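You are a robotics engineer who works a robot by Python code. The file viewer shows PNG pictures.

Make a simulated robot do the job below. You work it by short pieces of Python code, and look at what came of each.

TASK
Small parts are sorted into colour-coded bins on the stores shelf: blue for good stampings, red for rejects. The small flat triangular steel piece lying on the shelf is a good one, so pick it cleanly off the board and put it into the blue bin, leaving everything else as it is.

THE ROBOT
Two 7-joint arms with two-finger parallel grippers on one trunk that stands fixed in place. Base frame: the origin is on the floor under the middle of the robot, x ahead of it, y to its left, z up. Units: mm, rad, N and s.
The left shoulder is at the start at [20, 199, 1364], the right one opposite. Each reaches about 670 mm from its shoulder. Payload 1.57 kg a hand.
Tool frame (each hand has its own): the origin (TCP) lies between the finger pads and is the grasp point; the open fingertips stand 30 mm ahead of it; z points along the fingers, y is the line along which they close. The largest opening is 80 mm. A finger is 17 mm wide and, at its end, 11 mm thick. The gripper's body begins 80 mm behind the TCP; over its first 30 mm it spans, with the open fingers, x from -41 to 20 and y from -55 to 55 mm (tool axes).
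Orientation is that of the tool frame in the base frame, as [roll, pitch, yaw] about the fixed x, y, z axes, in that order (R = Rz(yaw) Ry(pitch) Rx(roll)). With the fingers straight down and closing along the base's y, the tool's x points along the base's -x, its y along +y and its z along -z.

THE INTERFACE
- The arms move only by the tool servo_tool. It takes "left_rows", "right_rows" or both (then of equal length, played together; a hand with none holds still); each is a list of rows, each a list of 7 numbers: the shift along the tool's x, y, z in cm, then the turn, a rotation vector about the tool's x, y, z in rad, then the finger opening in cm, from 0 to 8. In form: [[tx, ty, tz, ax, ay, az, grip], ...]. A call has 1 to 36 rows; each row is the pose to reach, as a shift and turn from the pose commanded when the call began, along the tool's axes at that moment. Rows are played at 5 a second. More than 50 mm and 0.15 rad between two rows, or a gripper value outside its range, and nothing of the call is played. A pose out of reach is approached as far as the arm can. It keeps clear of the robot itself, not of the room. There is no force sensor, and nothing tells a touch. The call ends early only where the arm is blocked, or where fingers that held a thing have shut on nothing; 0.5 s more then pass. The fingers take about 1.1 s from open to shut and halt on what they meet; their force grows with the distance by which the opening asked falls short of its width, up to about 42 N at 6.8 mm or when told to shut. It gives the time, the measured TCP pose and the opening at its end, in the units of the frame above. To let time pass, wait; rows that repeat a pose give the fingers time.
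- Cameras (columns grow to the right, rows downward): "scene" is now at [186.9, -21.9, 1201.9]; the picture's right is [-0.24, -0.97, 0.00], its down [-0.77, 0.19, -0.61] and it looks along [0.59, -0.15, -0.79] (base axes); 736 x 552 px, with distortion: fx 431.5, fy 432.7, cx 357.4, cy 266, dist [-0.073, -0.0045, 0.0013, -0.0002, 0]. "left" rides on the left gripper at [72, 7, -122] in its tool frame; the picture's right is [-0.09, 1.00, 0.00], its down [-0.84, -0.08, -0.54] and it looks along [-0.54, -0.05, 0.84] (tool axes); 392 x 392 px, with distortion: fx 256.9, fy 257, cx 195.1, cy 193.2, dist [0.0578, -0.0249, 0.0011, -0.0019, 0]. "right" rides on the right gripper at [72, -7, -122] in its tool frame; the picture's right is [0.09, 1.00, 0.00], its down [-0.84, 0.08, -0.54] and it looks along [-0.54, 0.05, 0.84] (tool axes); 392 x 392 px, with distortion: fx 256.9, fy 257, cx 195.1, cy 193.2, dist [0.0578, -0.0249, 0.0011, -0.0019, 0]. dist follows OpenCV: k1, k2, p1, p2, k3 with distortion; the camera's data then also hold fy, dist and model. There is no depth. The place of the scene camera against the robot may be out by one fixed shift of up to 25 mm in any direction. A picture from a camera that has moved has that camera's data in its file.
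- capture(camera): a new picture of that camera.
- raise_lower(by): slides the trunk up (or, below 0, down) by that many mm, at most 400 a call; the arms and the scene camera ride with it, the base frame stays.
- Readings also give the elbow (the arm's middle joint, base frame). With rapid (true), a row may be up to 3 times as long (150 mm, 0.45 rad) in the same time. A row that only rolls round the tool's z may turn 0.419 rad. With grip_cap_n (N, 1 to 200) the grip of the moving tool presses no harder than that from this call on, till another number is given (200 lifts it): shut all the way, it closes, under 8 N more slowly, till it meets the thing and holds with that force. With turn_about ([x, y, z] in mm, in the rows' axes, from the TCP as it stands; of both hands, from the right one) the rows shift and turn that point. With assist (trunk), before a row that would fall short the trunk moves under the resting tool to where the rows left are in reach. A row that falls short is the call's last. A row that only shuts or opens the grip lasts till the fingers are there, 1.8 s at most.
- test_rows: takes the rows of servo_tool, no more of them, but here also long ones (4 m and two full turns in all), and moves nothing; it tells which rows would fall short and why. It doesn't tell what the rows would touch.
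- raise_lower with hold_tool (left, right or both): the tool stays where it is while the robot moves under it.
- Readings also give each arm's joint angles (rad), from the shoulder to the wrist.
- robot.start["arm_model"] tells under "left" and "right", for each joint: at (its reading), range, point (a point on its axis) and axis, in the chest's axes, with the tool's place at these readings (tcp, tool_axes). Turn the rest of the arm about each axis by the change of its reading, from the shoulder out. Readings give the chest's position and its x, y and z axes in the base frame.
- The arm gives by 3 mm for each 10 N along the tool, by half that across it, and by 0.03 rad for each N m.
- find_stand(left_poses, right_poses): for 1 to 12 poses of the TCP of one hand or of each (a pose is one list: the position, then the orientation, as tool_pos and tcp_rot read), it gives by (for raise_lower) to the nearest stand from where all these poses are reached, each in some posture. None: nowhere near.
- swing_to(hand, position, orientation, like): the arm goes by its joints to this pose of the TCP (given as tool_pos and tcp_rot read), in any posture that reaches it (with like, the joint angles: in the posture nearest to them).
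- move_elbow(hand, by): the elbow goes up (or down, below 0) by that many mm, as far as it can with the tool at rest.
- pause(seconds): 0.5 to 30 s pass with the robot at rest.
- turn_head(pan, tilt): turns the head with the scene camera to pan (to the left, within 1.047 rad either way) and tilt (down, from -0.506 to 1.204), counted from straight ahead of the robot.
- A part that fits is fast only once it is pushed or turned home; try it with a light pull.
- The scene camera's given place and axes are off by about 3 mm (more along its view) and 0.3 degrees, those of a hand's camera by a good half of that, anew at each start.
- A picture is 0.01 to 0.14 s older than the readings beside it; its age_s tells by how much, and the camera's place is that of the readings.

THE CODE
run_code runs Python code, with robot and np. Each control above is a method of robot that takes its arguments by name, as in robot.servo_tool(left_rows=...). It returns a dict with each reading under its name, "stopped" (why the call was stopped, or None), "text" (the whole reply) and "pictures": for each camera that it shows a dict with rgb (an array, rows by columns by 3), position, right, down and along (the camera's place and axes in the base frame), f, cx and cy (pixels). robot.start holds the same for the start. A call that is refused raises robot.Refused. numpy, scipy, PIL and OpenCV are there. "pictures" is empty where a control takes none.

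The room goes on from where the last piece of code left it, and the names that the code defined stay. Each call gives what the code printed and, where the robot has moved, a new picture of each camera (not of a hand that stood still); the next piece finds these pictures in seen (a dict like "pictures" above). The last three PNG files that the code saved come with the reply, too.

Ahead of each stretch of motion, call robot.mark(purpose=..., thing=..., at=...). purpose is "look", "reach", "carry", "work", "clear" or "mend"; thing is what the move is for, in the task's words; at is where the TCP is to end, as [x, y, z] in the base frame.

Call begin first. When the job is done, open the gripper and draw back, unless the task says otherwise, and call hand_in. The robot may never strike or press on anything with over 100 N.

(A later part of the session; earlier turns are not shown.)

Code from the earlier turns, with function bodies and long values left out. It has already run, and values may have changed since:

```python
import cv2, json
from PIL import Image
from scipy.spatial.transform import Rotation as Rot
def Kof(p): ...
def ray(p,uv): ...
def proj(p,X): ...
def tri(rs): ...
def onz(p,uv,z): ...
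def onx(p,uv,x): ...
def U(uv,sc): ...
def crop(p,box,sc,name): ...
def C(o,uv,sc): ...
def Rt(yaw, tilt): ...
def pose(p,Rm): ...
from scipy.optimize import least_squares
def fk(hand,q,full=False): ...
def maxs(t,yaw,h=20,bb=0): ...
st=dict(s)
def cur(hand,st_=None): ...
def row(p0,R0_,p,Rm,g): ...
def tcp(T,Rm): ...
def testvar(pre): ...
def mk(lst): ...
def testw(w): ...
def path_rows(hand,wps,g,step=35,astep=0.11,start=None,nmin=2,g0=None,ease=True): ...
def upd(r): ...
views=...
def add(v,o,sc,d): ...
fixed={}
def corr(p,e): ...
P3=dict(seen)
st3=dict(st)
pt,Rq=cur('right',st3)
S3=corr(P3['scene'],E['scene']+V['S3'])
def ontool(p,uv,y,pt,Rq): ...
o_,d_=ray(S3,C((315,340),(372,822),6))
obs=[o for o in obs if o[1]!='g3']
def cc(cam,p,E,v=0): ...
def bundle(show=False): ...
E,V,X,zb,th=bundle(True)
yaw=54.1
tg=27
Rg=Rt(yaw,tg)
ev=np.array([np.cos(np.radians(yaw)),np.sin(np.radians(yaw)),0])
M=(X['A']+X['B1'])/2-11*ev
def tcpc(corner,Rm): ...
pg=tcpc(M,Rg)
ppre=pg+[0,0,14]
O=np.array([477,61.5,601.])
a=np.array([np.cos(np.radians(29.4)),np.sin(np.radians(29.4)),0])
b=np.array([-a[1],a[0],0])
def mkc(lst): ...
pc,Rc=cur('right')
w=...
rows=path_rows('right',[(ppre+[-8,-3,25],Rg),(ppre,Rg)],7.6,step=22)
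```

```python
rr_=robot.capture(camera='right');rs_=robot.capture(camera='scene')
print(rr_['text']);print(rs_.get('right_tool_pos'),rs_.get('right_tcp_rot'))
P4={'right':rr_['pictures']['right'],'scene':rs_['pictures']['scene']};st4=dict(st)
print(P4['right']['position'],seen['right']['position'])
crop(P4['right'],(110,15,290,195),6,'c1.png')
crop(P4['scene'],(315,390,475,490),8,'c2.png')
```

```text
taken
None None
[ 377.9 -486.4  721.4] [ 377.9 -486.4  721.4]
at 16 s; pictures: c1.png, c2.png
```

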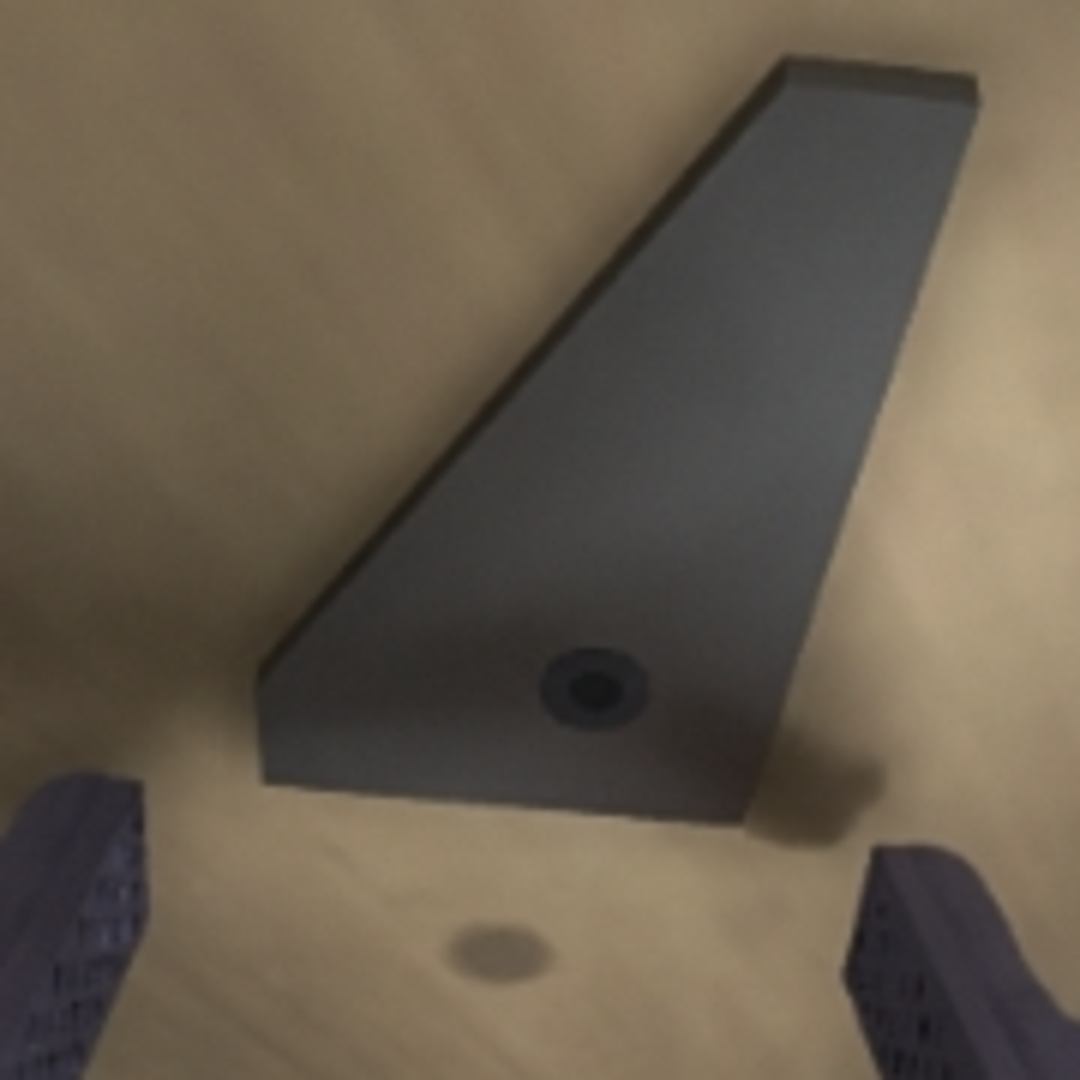

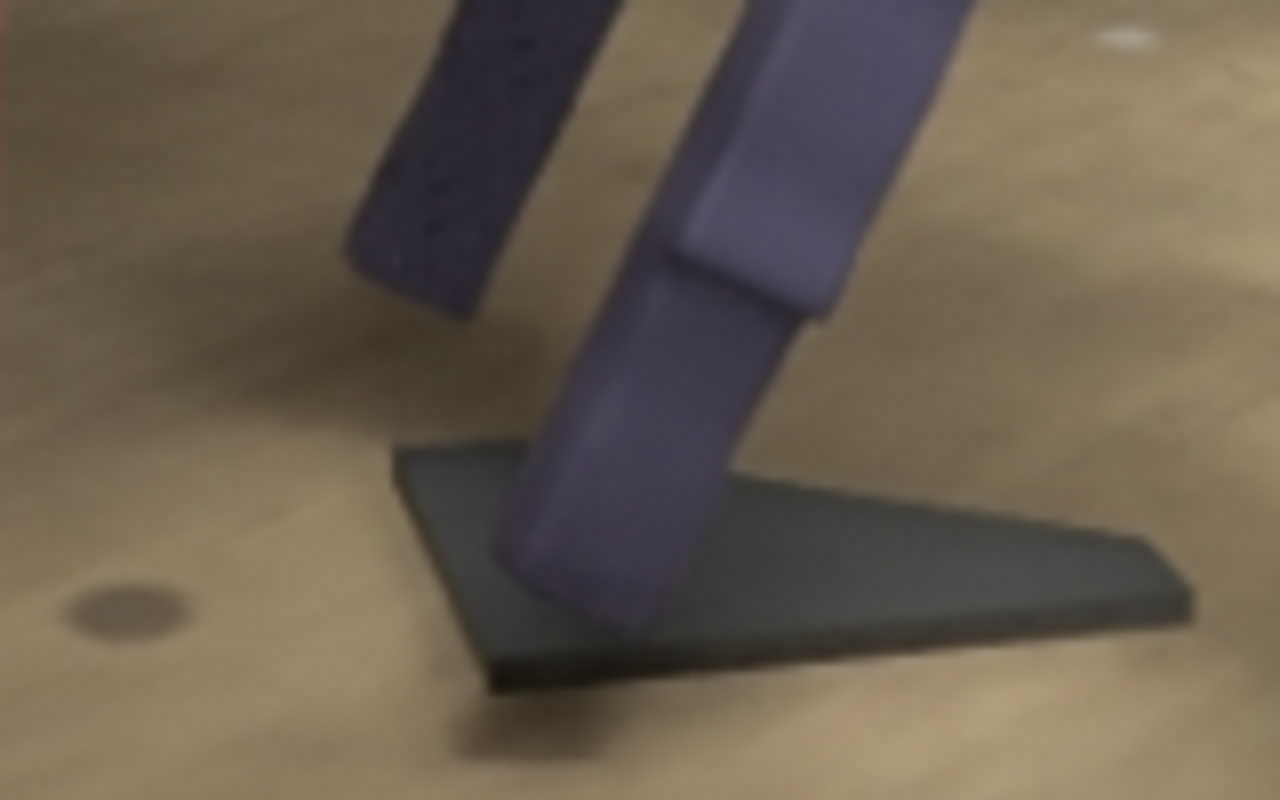

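```python
views['S4']=('scene',P4['scene']);views['R4']=('right',P4['right'])
add('R4',(110,15),6,{'hole':(595,689),'A':(744,827),'B1':(263,783),'B2':(257,690),'C1':(787,87),'C2':(982,105),'knot':(499,954),'h1':(142,781),'h2':(149,915),'h3':(872,847),'h4':(841,977)})
add('S4',(315,390),8,{'A':(494,659),'B1':(394,446),'C1':(1146,538),'C2':(1193,589),'knot':(128,611),'h1':(470,326),'h2':(350,269),'h4':(492,560)})
pt,Rq=cur('right',st4)
for k,v in {'h1':(8.0,-38,29.5),'h2':(-8.0,-38,29.5),'h3':(8.0,38,29.5),'h4':(-8.0,38,29.5)}.items(): fixed[k]=pt+Rq@np.array(v)
E,V,X,zb,th=bundle(True)
print(E,V['S4'],V['R4'],zb,th)
for k in ('A','B1','B2','C1','C2','h1','h3'): print(k,X[k].round(1))
d=X['A']-X['C2'];print(np.degrees(np.arctan2(d[1],d[0])))
d=X['B1']-X['A'];print(np.degrees(np.arctan2(d[1],d[0]))+90)
ew=np.array([ev[1],-ev[0],0])
for k in ('B1','B2','C2','h1','h3'): print(k,'u',-(X[k]-X['A'])@ev,'v',(X[k]-X['A'])@ew,'h',X[k][2]-zb)
for k in ('h1','h2','h4'): print(k,tri([ray(cc(*views[v],E,V[v]),uv) for v,kk,uv in obs if kk==k]),X[k])
```

```text
cost 43.54301608662509 sd zb 0.452130649363391
[('R0', 'C1', array([0.7, 1.7])), ('L0', 'redFR', array([-1.7,  0.3])), ('L0', 'redBL', array([-2.9,  0.2])), ('S1', 'w3', array([-3.2, -2.6])), ('L0', 'topRin', array([ 0.2, -1.7])), ('R0', 'lipR', array([-0.7,  1.8])), ('S3', 'g2', array([2.2, 1.7])), ('S4', 'h4', array([-0.1, -3.9]))]
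{'scene': array([-2.881,  3.811,  2.308,  0.001,  0.003,  0.002]), 'right': array([-0.307, -3.1  , -1.08 , -0.002, -0.   ,  0.001]), 'left': array([ 0.444,  1.064, -0.229, -0.003,  0.001, -0.001]), 'shift': array([ 8.145, -5.989, 10.744])} [-0.014 -0.064  0.01   0.     0.     0.   ] [ 0.168 -0.249 -0.303  0.     0.    -0.   ] 598.5826616462357 4.051288126649399
A [ 431.1 -357.9  602.6]
B1 [ 476.3 -390.6  602.6]
B2 [ 467.3 -402.4  602.6]
C1 [ 395.7 -430.3  602.7]
C2 [ 384.5 -422.1  602.6]
h1 [ 477.4 -406.4  614.3]
h3 [ 416.  -361.6  614. ]
54.03343526218775
54.07248775504356
B1 u 0.02675989067889294 v 55.728955623951414 h 4.056735226278192
B2 u 14.894543058369663 v 55.46138406328573 h 4.05185088713597
C2 u 79.35901450980518 v -0.09219726854947305 h 4.043364207075911
h1 u 12.152225554398221 v 65.92630793424642 h 15.70259893659852
h3 u 11.905141274131495 v -10.072899750022392 h 15.45891733733697
h1 (array([ 477.9, -406. ,  613.2]), [0.3, 0.3]) [ 477.419 -406.354  614.285]
h2 (array([ 486.8, -394.3,  620.6]), [0.5, 0.5]) [ 485.811 -394.801  621.503]
h4 (array([ 423.6, -348.4,  619.5]), [0.9, 0.9]) [ 424.394 -350.037  621.259]
at 16 s; pictures: none, as the robot has not moved
```

```python
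pc,Rc=cur('right')
dv=0.7*ev+np.array([0,0,-15.0])
rows=[row(pc,Rc,pc+dv*f,Rc,g) for f,g in ((.45,7.2),(.8,6.8),(1,6.8))]
robot.mark(purpose='reach',thing='triangular steel piece',at=(pc+dv).tolist())
r=upd(robot.servo_tool(right_rows=rows));print(pc+dv)
P5={k:robot.capture(camera=k)['pictures'][k] for k in ('right','scene')}
crop(P5['right'],(110,15,290,195),6,'c1.png')
crop(P5['scene'],(315,400,475,500),8,'c2.png')
```

```text
time: 17.3
left_tool_pos: [184.7, 275.1, 470.5]
left_tcp_rot: [-3.141, 0.0, 3.14]
left_finger_gap: 80.0
left_joint angles: [0.45, 1.396, -1.157, 2.307, 0.946, -1.196, 0.993]
left_elbow: [57.2, 430.1, 776.5]
right_tool_pos: [444.1, -386.0, 630.0]
right_tcp_rot: [-3.136, 0.469, -2.199]
right_finger_gap: 68.1
right_joint angles: [1.171, 0.78, -0.391, 0.66, 1.131, -1.688, -1.271]
right_elbow: [192.9, -361.0, 783.1]
right joints allow a turn about the tool's z of: [4.363, -1.745]
trunk travel left (down, up): [-205.0, 1035.0]
chest position: [-0.1, 0.9, 829.9]
chest axes: [[1.0, 0.0, 0.0], [0.0, 1.0, 0.0], [0.0, 0.0, 1.0]]
head pan, tilt: [-0.799, 0.0]
[ 443.41  -388.333  629.1  ]
at 17 s; pictures: scene, right, c1.png, c2.png
```

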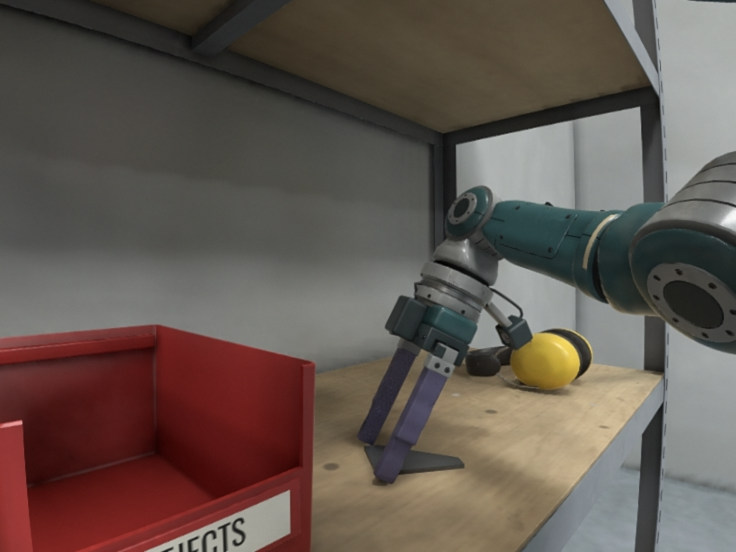

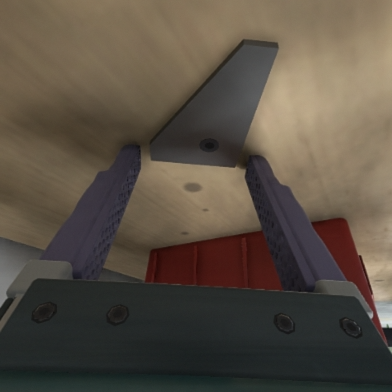

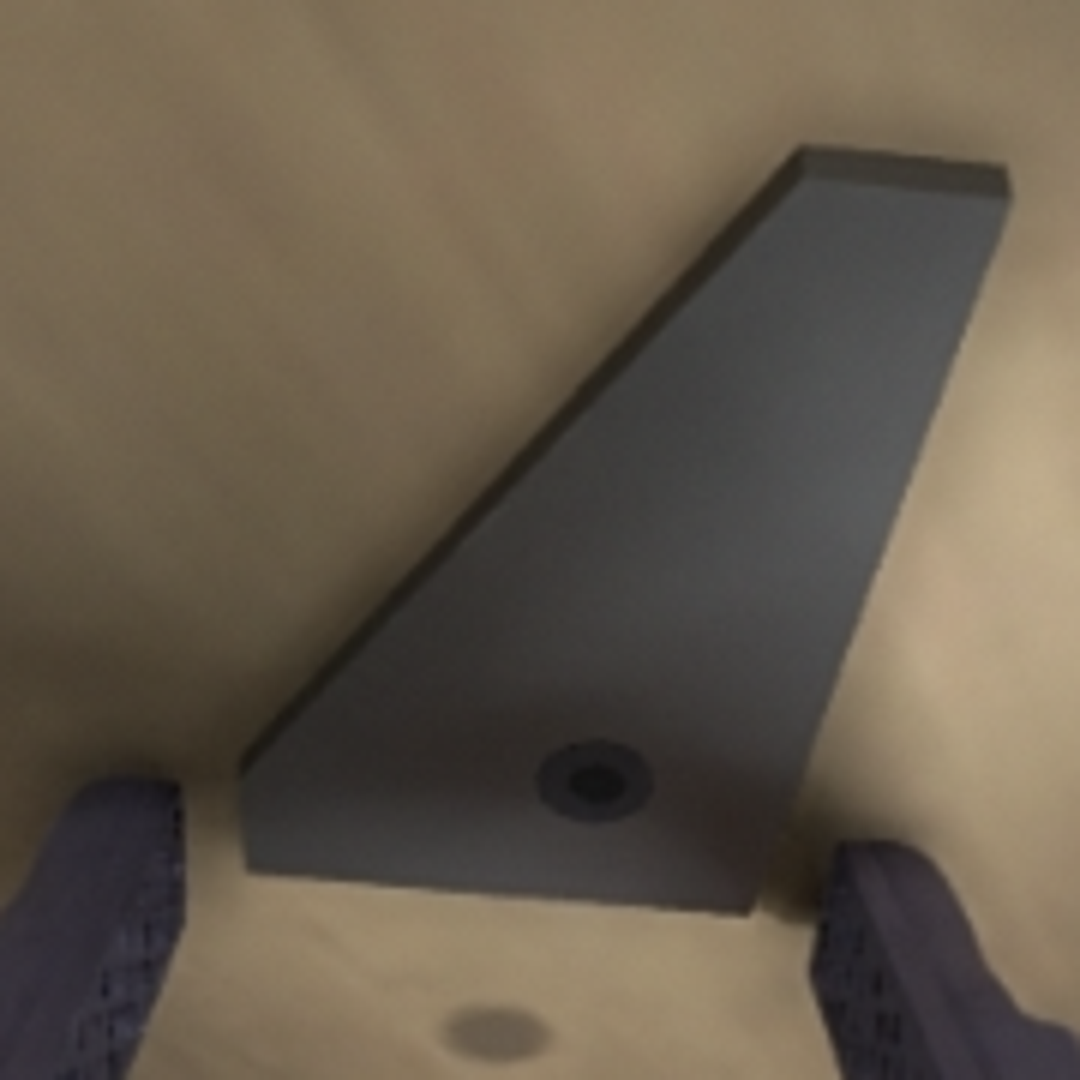

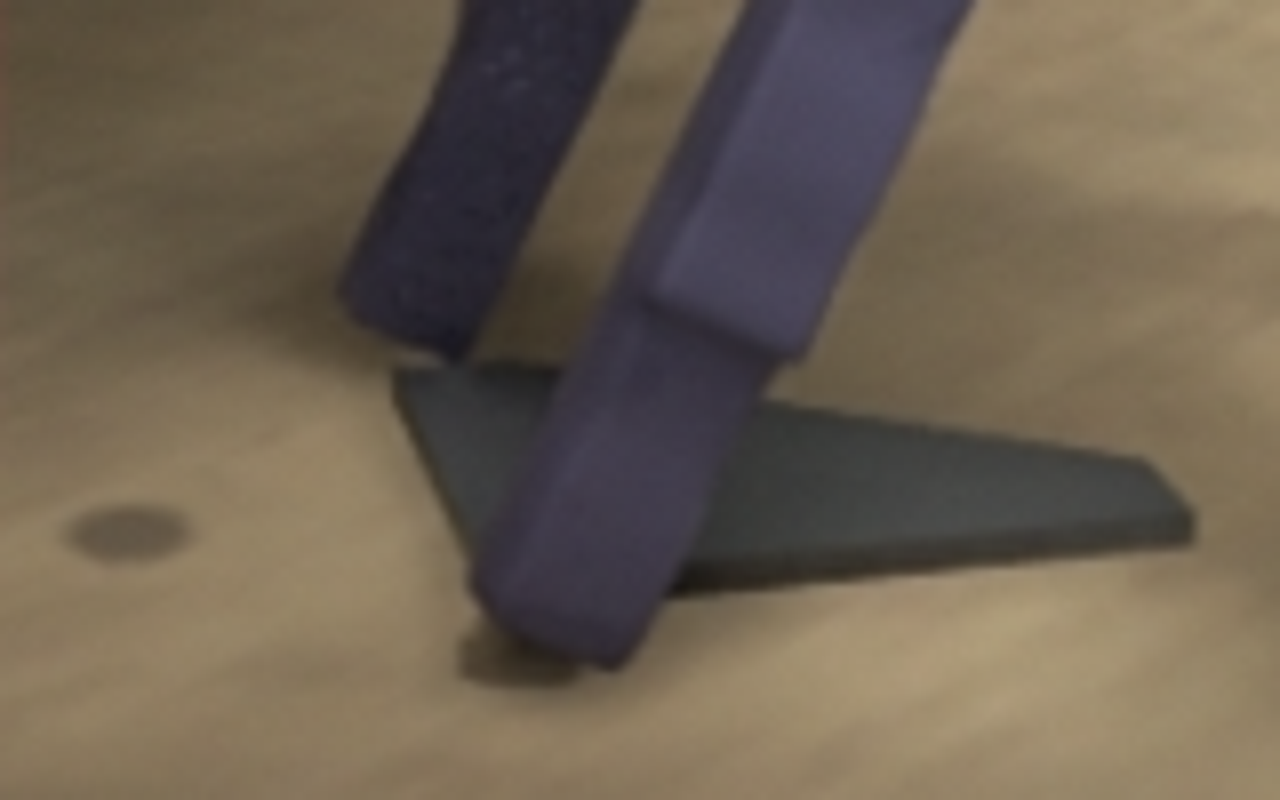

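```python
st5=dict(st)
views['S5']=('scene',P5['scene']);views['R5']=('right',P5['right'])
add('R5',(110,15),6,{'hole':(595,782),'A':(752,917),'B1':(246,870),'B2':(239,781),'C1':(805,179),'C2':(1015,201),'knot':(497,1033),'i1':(180,783),'i2':(186,917),'i3':(837,843),'i4':(809,972)})
add('S5',(315,400),8,{'B1':(394,366),'C1':(1147,458),'C2':(1195,510),'knot':(129,532),'i1':(460,366),'i2':(343,312)})
pt,Rq=cur('right',st5)
for k,v in {'i1':(8.0,-34,29.5),'i2':(-8.0,-34,29.5),'i3':(8.0,34,29.5),'i4':(-8.0,34,29.5)}.items(): fixed[k]=pt+Rq@np.array(v)
E,V,X,zb,th=bundle()
print(V['S5'],V['R5'],zb,th)
for k in ('B1','B2','C2','i1','i3'): print(k,'u',-(X[k]-X['A'])@ev,'v',(X[k]-X['A'])@ew,'h',X[k][2]-zb)
for k in ('i1','i2'): print(k,tri([ray(cc(*views[v],E,V[v]),uv) for v,kk,uv in obs if kk==k]),X[k])
```

```text
cost 54.673708979172545 sd zb 0.39229752198266427
[-0.026 -0.005  0.041  0.    -0.    -0.   ] [-0.4    1.575  0.108 -0.001  0.    -0.001] 598.8576693042534 4.06780569715377
B1 u 0.0943851291819163 v 55.68526149769631 h 4.039288978937407
B2 u 14.929262138733181 v 55.355500960208325 h 4.051789692870898
C2 u 79.23546758033551 v -0.105840837169649 h 4.084431328043479
i1 u 9.291975820752157 v 61.235604095800255 h 1.3817918606307558
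i3 u 9.009212944499605 v -6.762961810944209 h 1.0425577498054963
i1 (array([ 476. , -402.1,  599.5]), [0.1, 0.1]) [ 475.334 -401.133  600.239]
i2 (array([ 484.5, -390.5,  606.8]), [0.6, 0.6]) [ 483.721 -389.586  607.471]
at 17 s; pictures: none, as the robot has not moved
```

```python
pc,Rc=cur('right')
dv=np.array([0,0,-0.8])
rows=[row(pc,Rc,pc+dv,Rc,6.2),row(pc,Rc,pc+dv,Rc,5.6),row(pc,Rc,pc+dv,Rc,0)]
robot.mark(purpose='reach',thing='triangular steel piece',at=(pc+dv).tolist())
r=upd(robot.servo_tool(right_rows=rows))
P6={k:robot.capture(camera=k)['pictures'][k] for k in ('right','scene')};st6=dict(st)
crop(P6['right'],(110,15,290,195),6,'c1.png')
crop(P6['scene'],(315,400,475,500),8,'c2.png')
```

```text
time: 19.4
left_tool_pos: [184.7, 275.1, 470.4]
left_tcp_rot: [-3.141, 0.0, 3.14]
left_finger_gap: 80.0
left_joint angles: [0.45, 1.396, -1.157, 2.307, 0.946, -1.196, 0.993]
left_elbow: [57.2, 430.1, 776.5]
right_tool_pos: [443.2, -386.9, 629.1]
right_tcp_rot: [-3.141, 0.472, -2.203]
right_finger_gap: 54.8
right_joint angles: [1.185, 0.775, -0.394, 0.634, 1.127, -1.686, -1.283]
right_elbow: [194.3, -360.7, 786.6]
right joints allow a turn about the tool's z of: [4.363, -1.745]
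trunk travel left (down, up): [-205.0, 1035.0]
chest position: [0.0, 0.8, 829.8]
chest axes: [[1.0, 0.0, 0.0], [0.0, 1.0, -0.0001], [0.0, 0.0001, 1.0]]
head pan, tilt: [-0.799, 0.0]
at 19 s; pictures: scene, right, c1.png, c2.png
```

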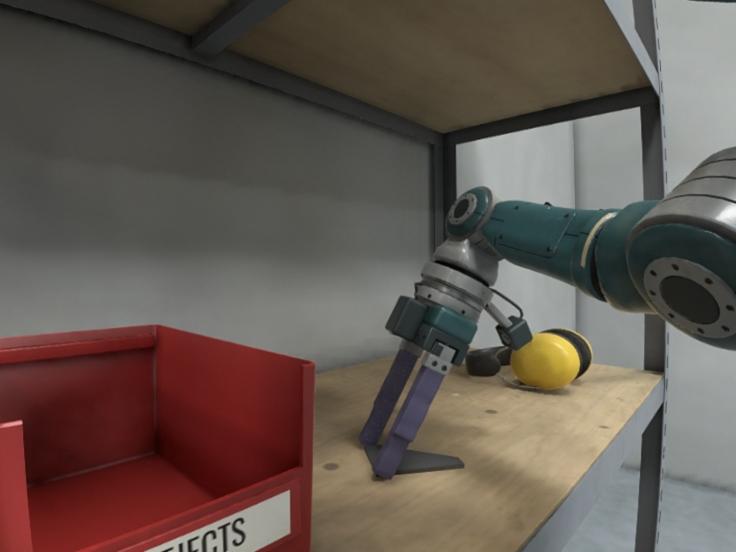

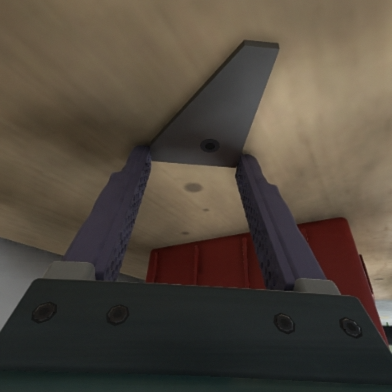

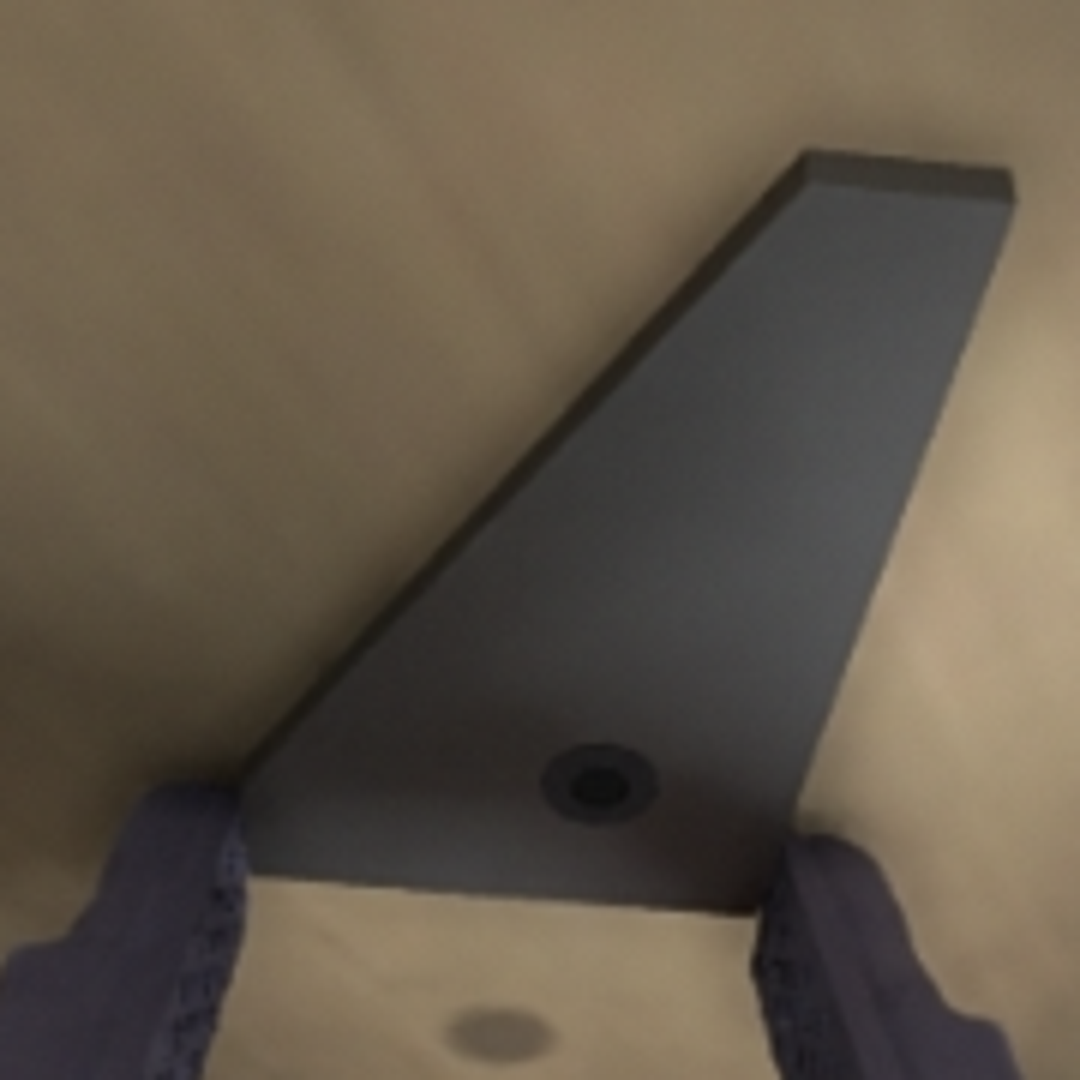

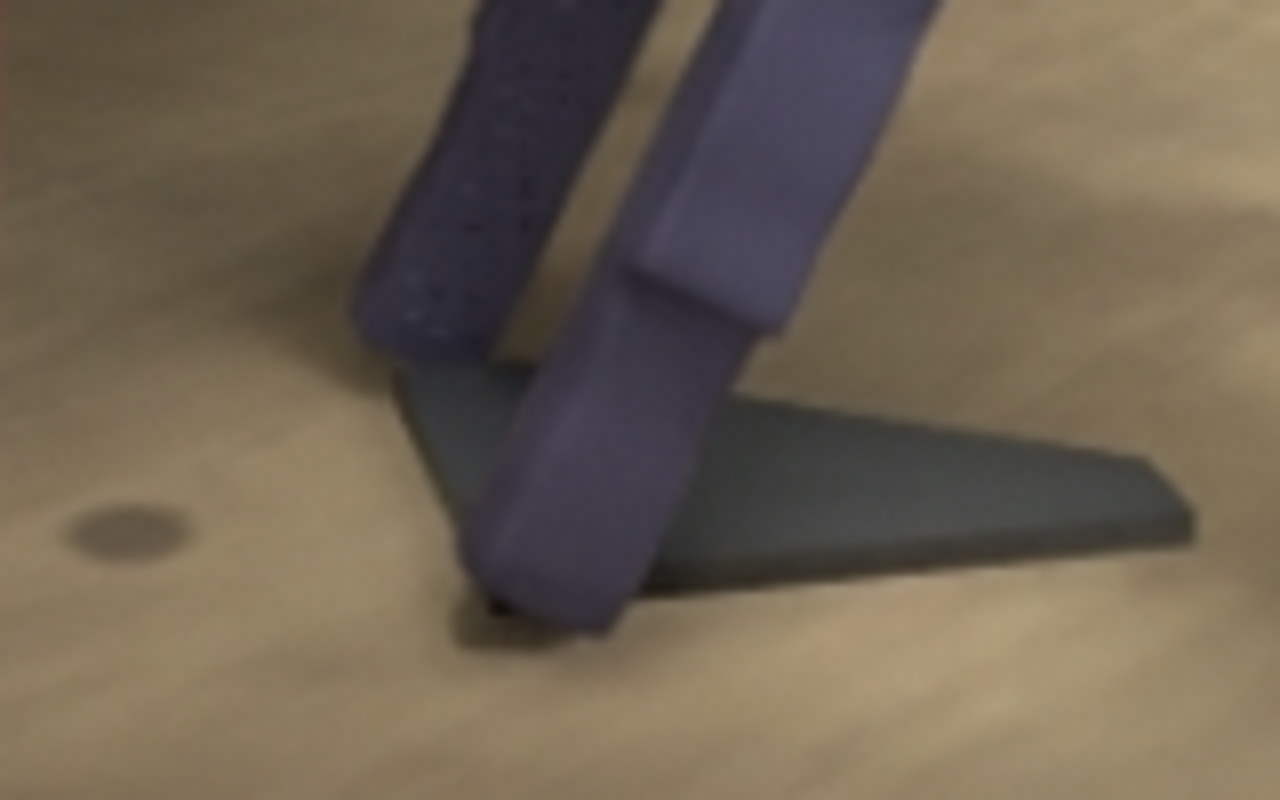

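```python
pc,Rc=cur('right')
dv=np.array([0,0,25.])
rows=[row(pc,Rc,pc+dv*f,Rc,0) for f in (.15,.45,.8,1)]
robot.mark(purpose='carry',thing='triangular steel piece',at=(pc+dv).tolist())
r=upd(robot.servo_tool(right_rows=rows))
P7={k:robot.capture(camera=k)['pictures'][k] for k in ('right','scene')};st7=dict(st)
crop(P7['right'],(110,15,290,195),6,'c1.png')
crop(P7['scene'],(315,390,495,490),7,'c2.png')
```

```text
time: 20.5
left_tool_pos: [184.6, 275.2, 470.5]
left_tcp_rot: [-3.141, 0.0, 3.14]
left_finger_gap: 80.0
left_joint angles: [0.45, 1.396, -1.157, 2.307, 0.948, -1.196, 0.993]
left_elbow: [57.2, 430.1, 776.5]
right_tool_pos: [443.5, -387.3, 653.8]
right_tcp_rot: [-3.141, 0.472, -2.203]
right_finger_gap: 54.8
right_joint angles: [1.248, 0.78, -0.401, 0.642, 1.115, -1.742, -1.257]
right_elbow: [196.4, -358.9, 797.4]
right joints allow a turn about the tool's z of: [4.363, -1.745]
trunk travel left (down, up): [-205.0, 1035.0]
chest position: [-0.1, 0.9, 829.8]
chest axes: [[1.0, 0.0, 0.0], [0.0, 1.0, 0.0], [0.0, 0.0, 1.0]]
head pan, tilt: [-0.799, 0.0]
at 21 s; pictures: scene, right, c1.png, c2.png
```

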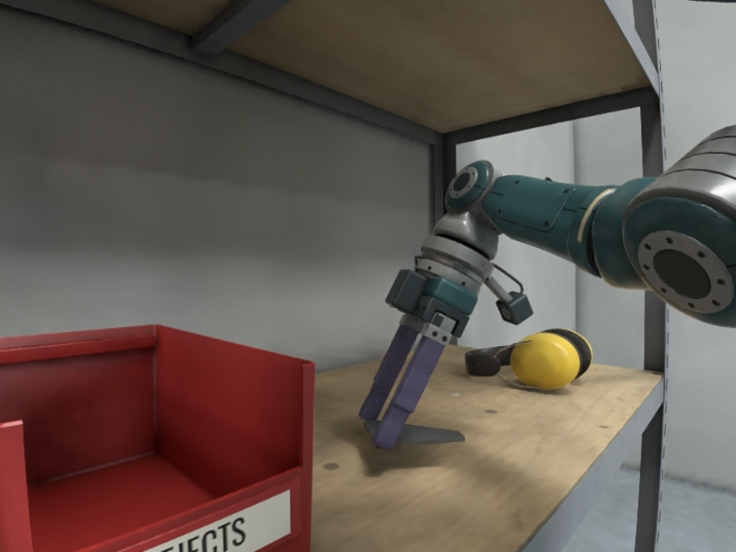

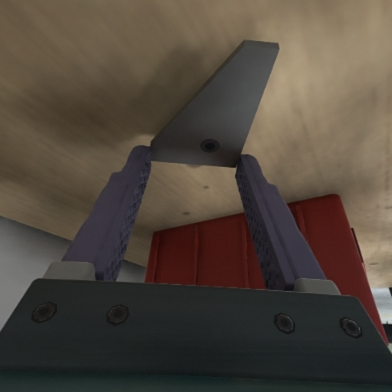

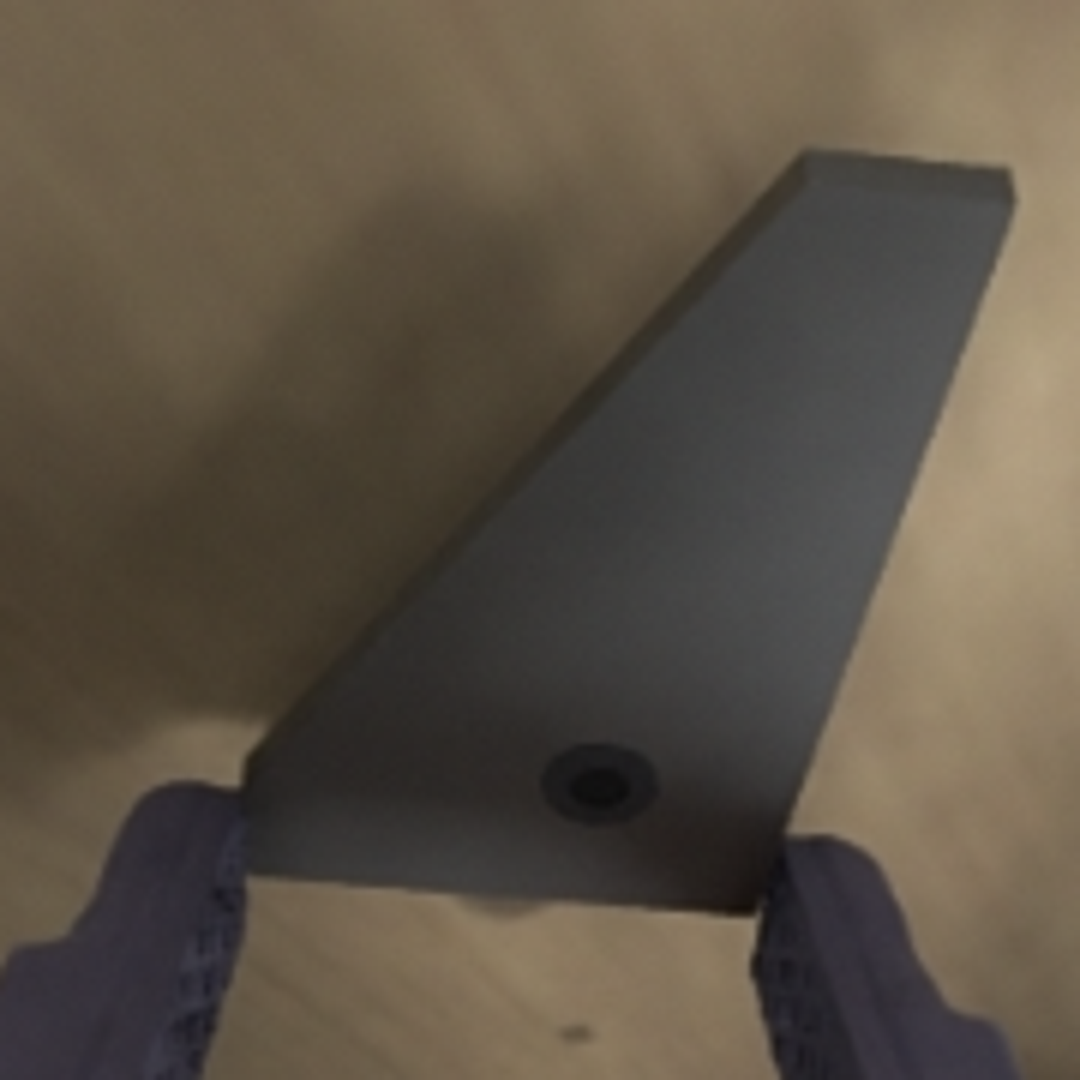

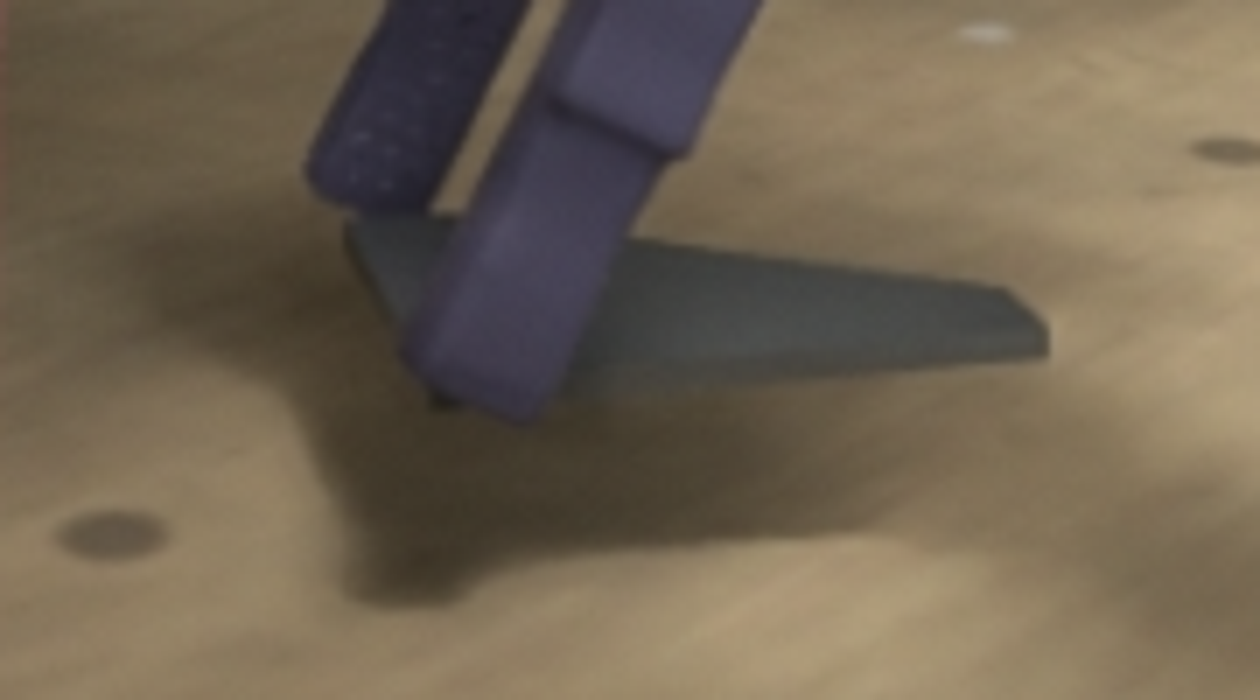

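```python
pt,Rq=cur('right',st6)
plate=np.array([Rq.T@(X[k]-[0,0,dz_]-pt) for k in ('A','B1','B2','C1','C2') for dz_ in (0,th)])
print(plate.round(1))
import itertools
def boxpts(xr,yr,zr,n=6): return np.array(list(itertools.product(np.linspace(*xr,n),np.linspace(*yr,n),np.linspace(*zr,n))))
hand_pts=np.vstack([boxpts((-9,9),(-47,47),(-10,30)),boxpts((-12,12),(-50,50),(-80,-10),10),boxpts((-41,20),(-55,55),(-125,-80),10),boxpts((62,97),(-22,10),(-153,-116)),boxpts((-42,42),(-42,42),(-250,-130))])
def wall(p,q,z0,z1): return np.array([[*(np.array(p[:2])*(1-f)+np.array(q[:2])*f),z] for f in np.linspace(0,1,max(3,int(np.linalg.norm(np.array(p[:2])-q[:2])/2))) for z in np.arange(z1,z0,-2)])
def binpts(O,a,b):
    w=73;l=230
    return np.vstack([wall(O+w*b,O-w*b,598,669),wall(O+w*b+3*a,O-w*b+3*a,598,669)]+[wall(O+sg*ww*b,O+sg*ww*b+l*a,598,724) for sg in (1,-1) for ww in (70,73)]+[wall(O+sg*w*b,O+sg*62*b,598,724) for sg in (1,-1)]+[wall(O+w*b+l*a,O-w*b+l*a,598,724)])
from scipy.spatial import cKDTree
print({k:X[k].round(1) for k in ('lipL','lipR','topLin','topRin','labTL','labTR')})
Tb=cKDTree(binpts(O,a,b));Tr=cKDTree(binpts(np.array([375,-171,0.]),np.array([1.,0,0]),np.array([0,1.,0])))
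def report(rows):
    pc,Rc=cur('right');sh=np.array(st['chest position'])+[20,-199,0]
    for rw in rows:
        p=pc+Rc@np.array(rw[:3])*10;Rm=Rc@Rot.from_rotvec(rw[3:6]).as_matrix()
        H=p+hand_pts@Rm.T;Q=p+plate@Rm.T
        print(p.round(),'D',np.linalg.norm(p-210*Rm[:,2]-sh).round(),'red',Tr.query(np.vstack([H,Q]))[0].min().round(),'blue hand',Tb.query(H)[0].min().round(),'plate',Tb.query(Q)[0].min().round(),'low',Q[:,2].min().round(1),'top',H[:,2].max().round())
w=mkc([(M+[2,2,110],51,34),([472,-345,768],44,41),([510,-190,776],36,44),([535,10,776],30,45),(O+84*a-4*b+[0,0,163],29.4,46),(O+90*a+[0,0,114],29.4,46)])
rows=path_rows('right',w,0,step=28)
print(len(rows),robot.test_rows(right_rows=rows)['text']);report(rows)
```

```text
[[ -2.8  27.   30.8]
 [ -0.9  27.   34.4]
 [ -2.9 -28.7  30.9]
 [ -1.1 -28.7  34.6]
 [ 10.3 -28.5  24.2]
 [ 12.1 -28.5  27.8]
 [ 67.8  12.7  -5.3]
 [ 69.7  12.7  -1.7]
 [ 67.8  26.6  -5.3]
 [ 69.7  26.6  -1.6]]
{'lipL': array([446.9, 115.2, 670.3]), 'lipR': array([508.6,   7.5, 667.6]), 'topLin': array([445.8, 115.5, 724.8]), 'topRin': array([506.8,   5.5, 723.9]), 'labTL': array([450.2, 106.2, 660. ]), 'labTR': array([501.5,  14.9, 659.4])}
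25 every row is in reach
[ 443. -388.  669.] D 453.0 red 98.0 blue hand 353.0 plate 365.0 low 637.1 top 909.0
[ 443. -388.  697.] D 454.0 red 97.0 blue hand 352.0 plate 364.0 low 662.9 top 934.0
[ 443. -388.  723.] D 455.0 red 96.0 blue hand 351.0 plate 363.0 low 687.2 top 956.0
[ 444. -387.  750.] D 455.0 red 94.0 blue hand 347.0 plate 360.0 low 710.7 top 978.0
[ 452. -374.  778.] D 452.0 red 87.0 blue hand 333.0 plate 345.0 low 736.6 top 1001.0
[ 461. -357.  796.] D 445.0 red 81.0 blue hand 314.0 plate 327.0 low 751.5 top 1013.0
[ 468. -337.  798.] D 436.0 red 68.0 blue hand 294.0 plate 307.0 low 753.4 top 1014.0
[ 475. -313.  800.] D 426.0 red 54.0 blue hand 269.0 plate 282.0 low 754.9 top 1014.0
[ 482. -285.  802.] D 416.0 red 49.0 blue hand 241.0 plate 254.0 low 755.9 top 1015.0
[ 488. -256.  803.] D 406.0 red 40.0 blue hand 212.0 plate 225.0 low 756.4 top 1014.0
[ 494. -226.  803.] D 397.0 red 33.0 blue hand 183.0 plate 196.0 low 756.5 top 1014.0
[ 498. -198.  803.] D 391.0 red 40.0 blue hand 157.0 plate 169.0 low 756.3 top 1012.0
[ 502. -171.  803.] D 388.0 red 57.0 blue hand 132.0 plate 144.0 low 756.1 top 1012.0
[ 505. -143.  803.] D 386.0 red 52.0 blue hand 109.0 plate 119.0 low 756.0 top 1012.0
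[ 508. -116.  803.] D 386.0 red 38.0 blue hand 86.0 plate 96.0 low 755.9 top 1011.0
[511. -89. 803.] D 389.0 red 32.0 blue hand 67.0 plate 75.0 low 755.7 top 1011.0
[514. -61. 803.] D 393.0 red 38.0 blue hand 54.0 plate 61.0 low 755.6 top 1011.0
[517. -34. 803.] D 400.0 red 58.0 blue hand 52.0 plate 56.0 low 755.4 top 1010.0
[520.  -7. 803.] D 409.0 red 78.0 blue hand 52.0 plate 56.0 low 755.2 top 1010.0
[525.  22. 803.] D 421.0 red 95.0 blue hand 51.0 plate 45.0 low 754.4 top 1009.0
[531.  55. 800.] D 437.0 red 106.0 blue hand 49.0 plate 49.0 low 751.5 top 1005.0
[536.  82. 795.] D 451.0 red 120.0 blue hand 46.0 plate 53.0 low 746.6 top 1000.0
[539.  93. 787.] D 456.0 red 123.0 blue hand 41.0 plate 46.0 low 738.3 top 991.0
[541.  97. 760.] D 455.0 red 112.0 blue hand 24.0 plate 42.0 low 710.7 top 964.0
[542.  98. 742.] D 453.0 red 105.0 blue hand 23.0 plate 32.0 low 693.0 top 946.0
at 21 s; pictures: scene
```

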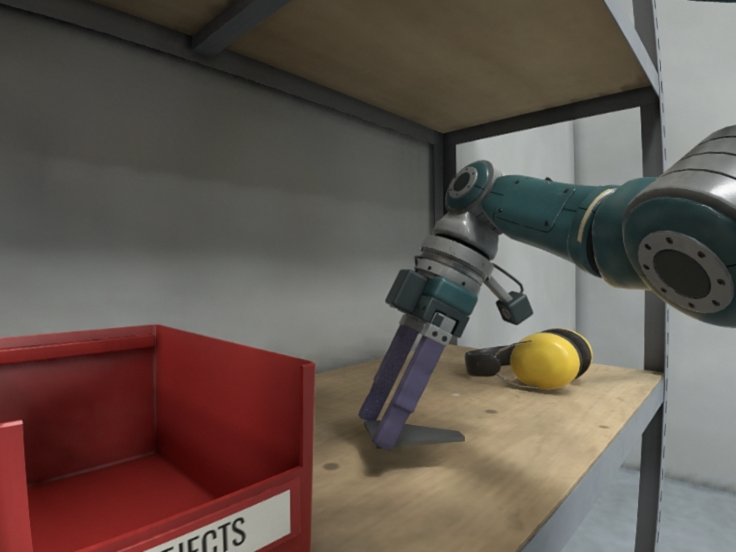

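```python
w=mkc([(M+[0,10,110],51,34),([468,-342,768],44,41),([510,-190,774],36,44),([532,5,774],30,45),(O+78*a-6*b+[0,0,162],29.4,46),(O+89*a+[0,0,114],29.4,46)])
rows=path_rows('right',w,0,step=28)
t=robot.test_rows(right_rows=rows)['text'];print(len(rows),t)
if t=='every row is in reach':
    robot.mark(purpose='carry',thing='triangular steel piece',at=w[-1][0].tolist())
    r=upd(robot.servo_tool(right_rows=rows));print(pose(*w[-1]))
    if r['stopped'] is None:
        robot.mark(purpose='look',thing='blue bin',at=w[-1][0].tolist())
        r=upd(robot.turn_head(pan=0.2,tilt=0.15))
```

```text
25 every row is in reach
time: 25.9
left_tool_pos: [184.4, 275.1, 470.4]
left_tcp_rot: [-3.141, 0.0, 3.14]
left_finger_gap: 80.0
left_joint angles: [0.449, 1.393, -1.159, 2.302, 0.942, -1.192, 0.993]
left_elbow: [59.2, 427.7, 774.7]
right_tool_pos: [538.3, 97.4, 740.9]
right_tcp_rot: [-3.14, 0.803, -2.621]
right_finger_gap: 54.8
right_joint angles: [1.426, -0.298, -0.742, 0.71, 0.565, -1.192, 0.253]
right_elbow: [247.8, -109.9, 820.3]
right joints allow a turn about the tool's z of: [2.793, -3.316]
trunk travel left (down, up): [-205.0, 1035.0]
chest position: [0.5, 0.3, 832.1]
chest axes: [[1.0, 0.0, -0.0002], [0.0, 1.0, -0.0001], [0.0002, 0.0001, 1.0]]
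head pan, tilt: [-0.799, 0.0]
[540.8812318354028, 97.49522424149447, 741.9541394166484, -3.141592653589793, 0.8028514559173914, -2.62846585350346]
time: 27.5
left_tool_pos: [184.5, 275.1, 470.4]
left_tcp_rot: [-3.141, 0.0, 3.14]
left_finger_gap: 80.0
left_joint angles: [0.449, 1.393, -1.159, 2.302, 0.942, -1.192, 0.993]
left_elbow: [59.2, 427.7, 774.7]
right_tool_pos: [538.8, 97.8, 740.8]
right_tcp_rot: [-3.141, 0.802, -2.621]
right_finger_gap: 54.8
right_joint angles: [1.431, -0.304, -0.742, 0.696, 0.569, -1.187, 0.25]
right_elbow: [242.8, -108.3, 821.9]
trunk travel left (down, up): [-205.0, 1035.0]
chest position: [0.6, 0.3, 832.1]
chest axes: [[1.0, 0.0, -0.0001], [0.0, 1.0, 0.0], [0.0001, 0.0, 1.0]]
head pan, tilt: [0.201, 0.15]
at 28 s; pictures: scene, right
```

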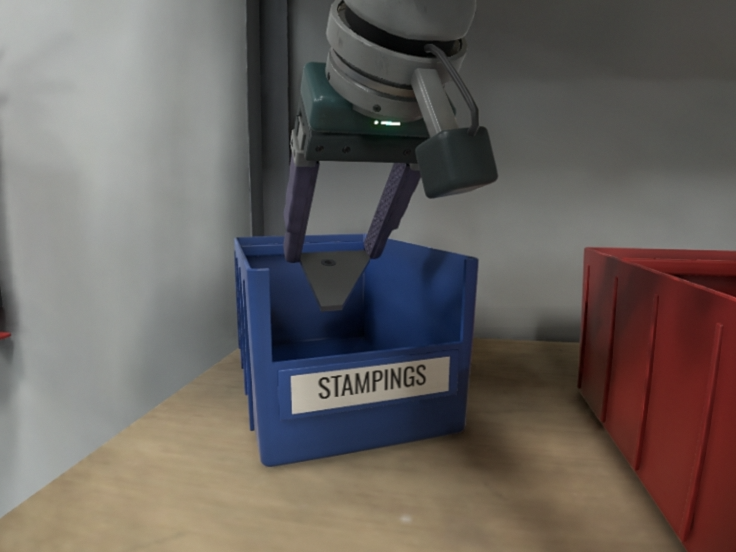

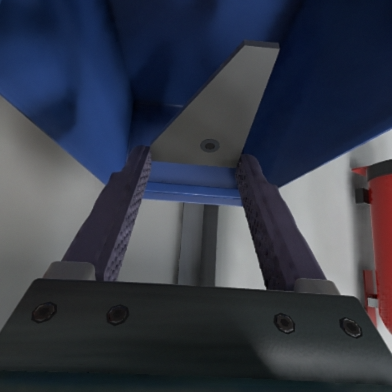

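```python
P8={k:robot.capture(camera=k)['pictures'][k] for k in ('right','scene')};st8=dict(st)
def overlay(cam,p,box,sc,name,gam=0.7):
    q=cc(cam,p,E);im=Image.fromarray((255*(p['rgb']/255.)**gam).astype(np.uint8)).crop(box);im=np.array(im.resize((im.width*sc,im.height*sc),Image.BICUBIC))
    def B(s_,b_,z): return np.r_[(O+s_*a+b_*b)[:2],z]
    segs=[(B(0,62,669),B(0,-62,669)),(B(0,73,598),B(0,-73,598)),(B(230,73,724),B(230,-73,724)),(B(227,70,601),B(227,-70,601))]
    for sg in (1,-1): segs+=[(B(0,sg*62,669),B(0,sg*62,724)),(B(0,sg*73,724),B(230,sg*73,724)),(B(0,sg*73,598),B(0,sg*73,724))]
    pts=[u*(1-f)+v*f for u,v in segs for f in np.linspace(0,1,12)]
    pc,Rc=cur('right');pts+=list(pc+plate@Rc.T)
    pts=np.array([x for x in pts if (x-q['position'])@q['along']/np.linalg.norm(x-q['position'])>.65])
    for uv in proj(q,pts):
        cv2.circle(im,(int((uv[0]-box[0]+.5)*sc),int((uv[1]-box[1]+.5)*sc)),2,(255,255,0),-1)
    Image.fromarray(im).save(name)
overlay('scene',P8['scene'],(220,210,500,480),4,'c1.png')
overlay('right',P8['right'],(0,0,392,260),3,'c2.png')
```

```text
at 28 s; pictures: c1.png, c2.png
```

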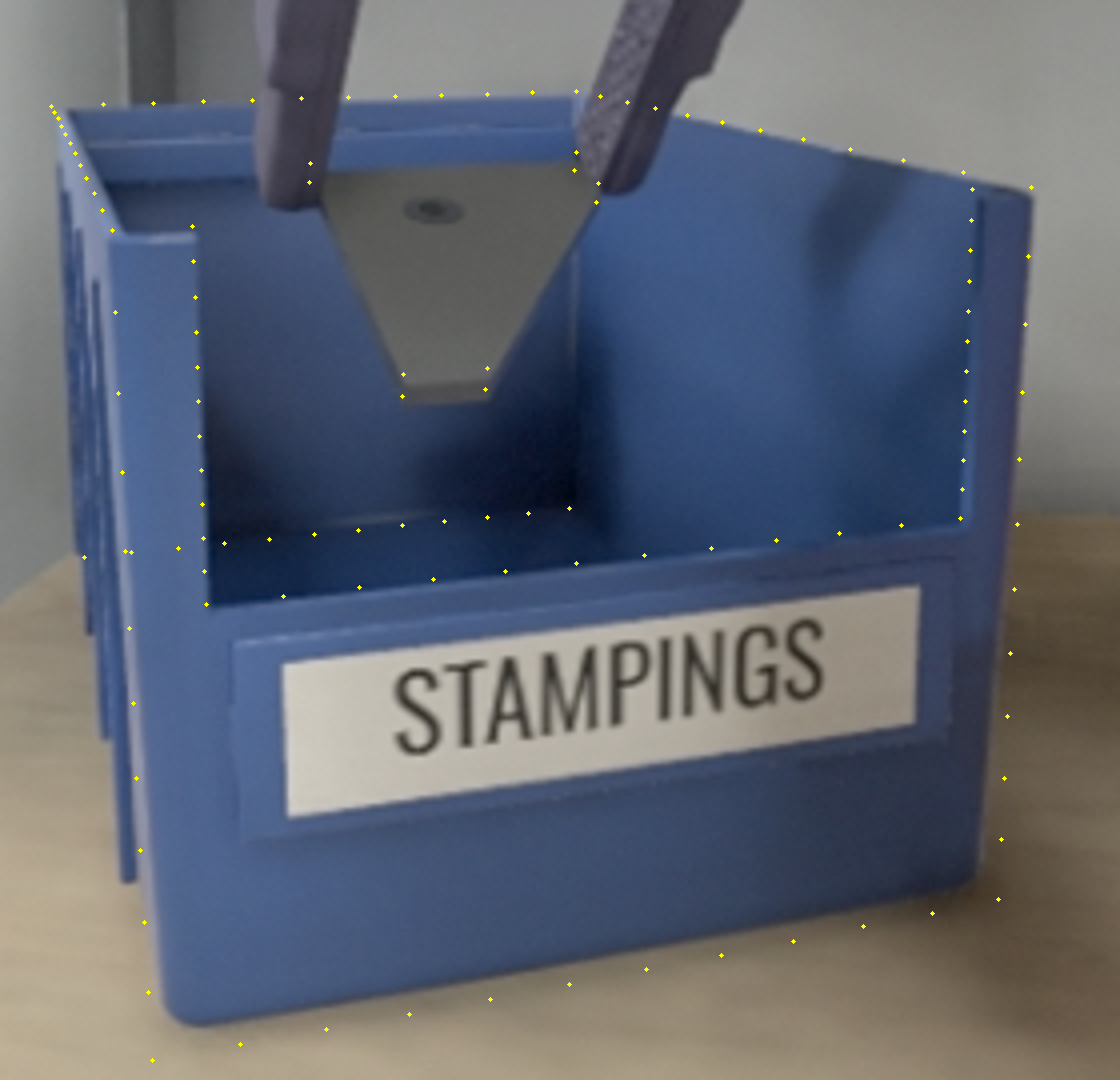

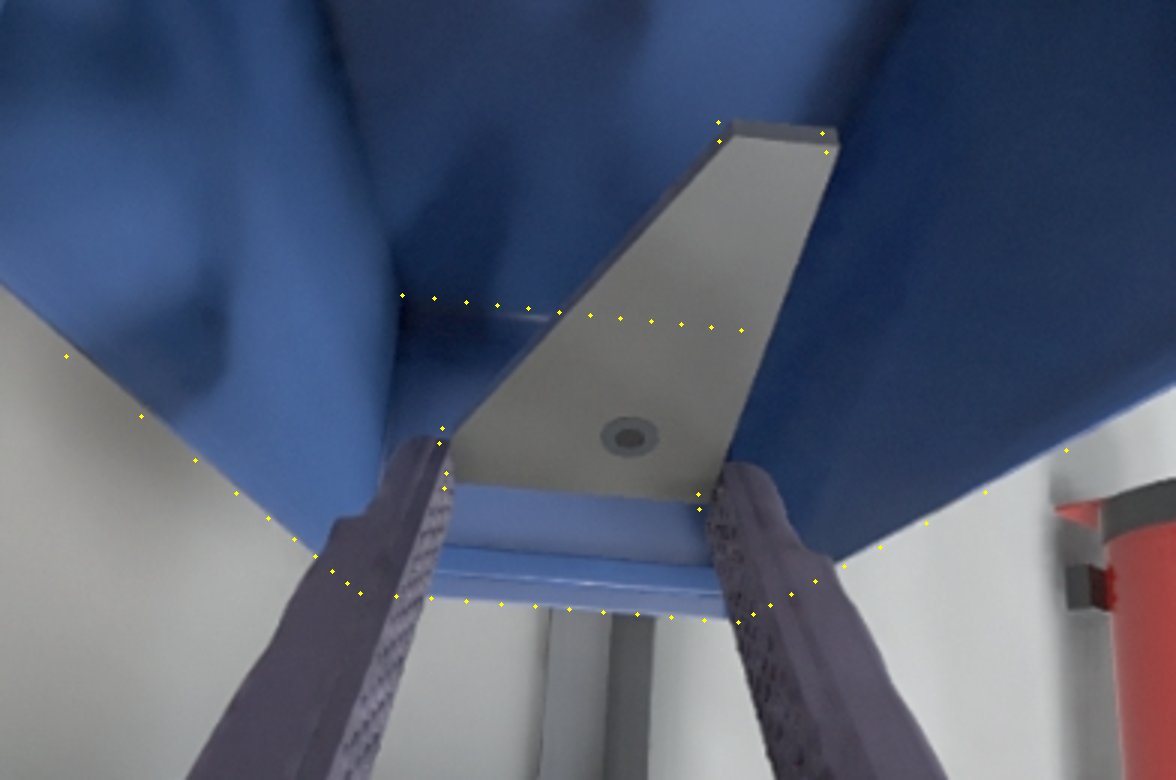

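```python
w=mkc([(O+89*a+[0,0,60],29.4,44.5),(O+87*a+[0,0,27],29.4,44)])
rows=path_rows('right',w,0,step=18)
pc,Rc=cur('right')
for h in (21,16,13):
    pe,Re=mkc([(O+87*a+[0,0,h],29.4,44)])[0];rows.append(row(pc,Rc,pe,Re,0))
print(len(rows),robot.test_rows(right_rows=rows)['text']);report(rows)
S8=cc('scene',P8['scene'],E)
def ontoolx(p,uv,x,pt,Rq):
    o,d=ray(p,uv);o=Rq.T@(o-pt);d=Rq.T@d
    return (o+d*(x-o[0])/d[0]).round(1)
print([ontoolx(S8,uv,20,pc,Rc) for uv in [(305,160),(309,128),(420,163)]])
R8=cc('right',P8['right'],E)
print([ontoolx(R8,U(uv,3),20,pc,Rc) for uv in [(105,838),(1070,890)]])
```

```text
9 every row is in reach
[540.  98. 732.] D 450.0 red 100.0 blue hand 20.0 plate 24.0 low 683.5 top 937.0
[541.  98. 715.] D 451.0 red 94.0 blue hand 20.0 plate 19.0 low 666.9 top 921.0
[541.  98. 698.] D 452.0 red 91.0 blue hand 19.0 plate 19.0 low 650.2 top 905.0
[541.  98. 681.] D 452.0 red 90.0 blue hand 8.0 plate 19.0 low 633.5 top 889.0
[541.  97. 664.] D 452.0 red 90.0 blue hand 7.0 plate 18.0 low 616.7 top 873.0
[540.  97. 655.] D 452.0 red 88.0 blue hand 7.0 plate 17.0 low 608.3 top 864.0
[540.  97. 649.] D 453.0 red 85.0 blue hand 7.0 plate 17.0 low 602.3 top 858.0
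[540.  97. 644.] D 453.0 red 83.0 blue hand 7.0 plate 17.0 low 597.3 top 853.0
[540.  97. 641.] D 453.0 red 82.0 blue hand 7.0 plate 17.0 low 594.3 top 850.0
[array([ 20. ,  39.2, -80.2]), array([  20. ,   40. , -101.5]), array([ 20. , -31.3, -80.4])]
[array([ 20. , -37.4, -79.3]), array([ 20. ,  40.5, -78.8])]
at 28 s; pictures: scene
```

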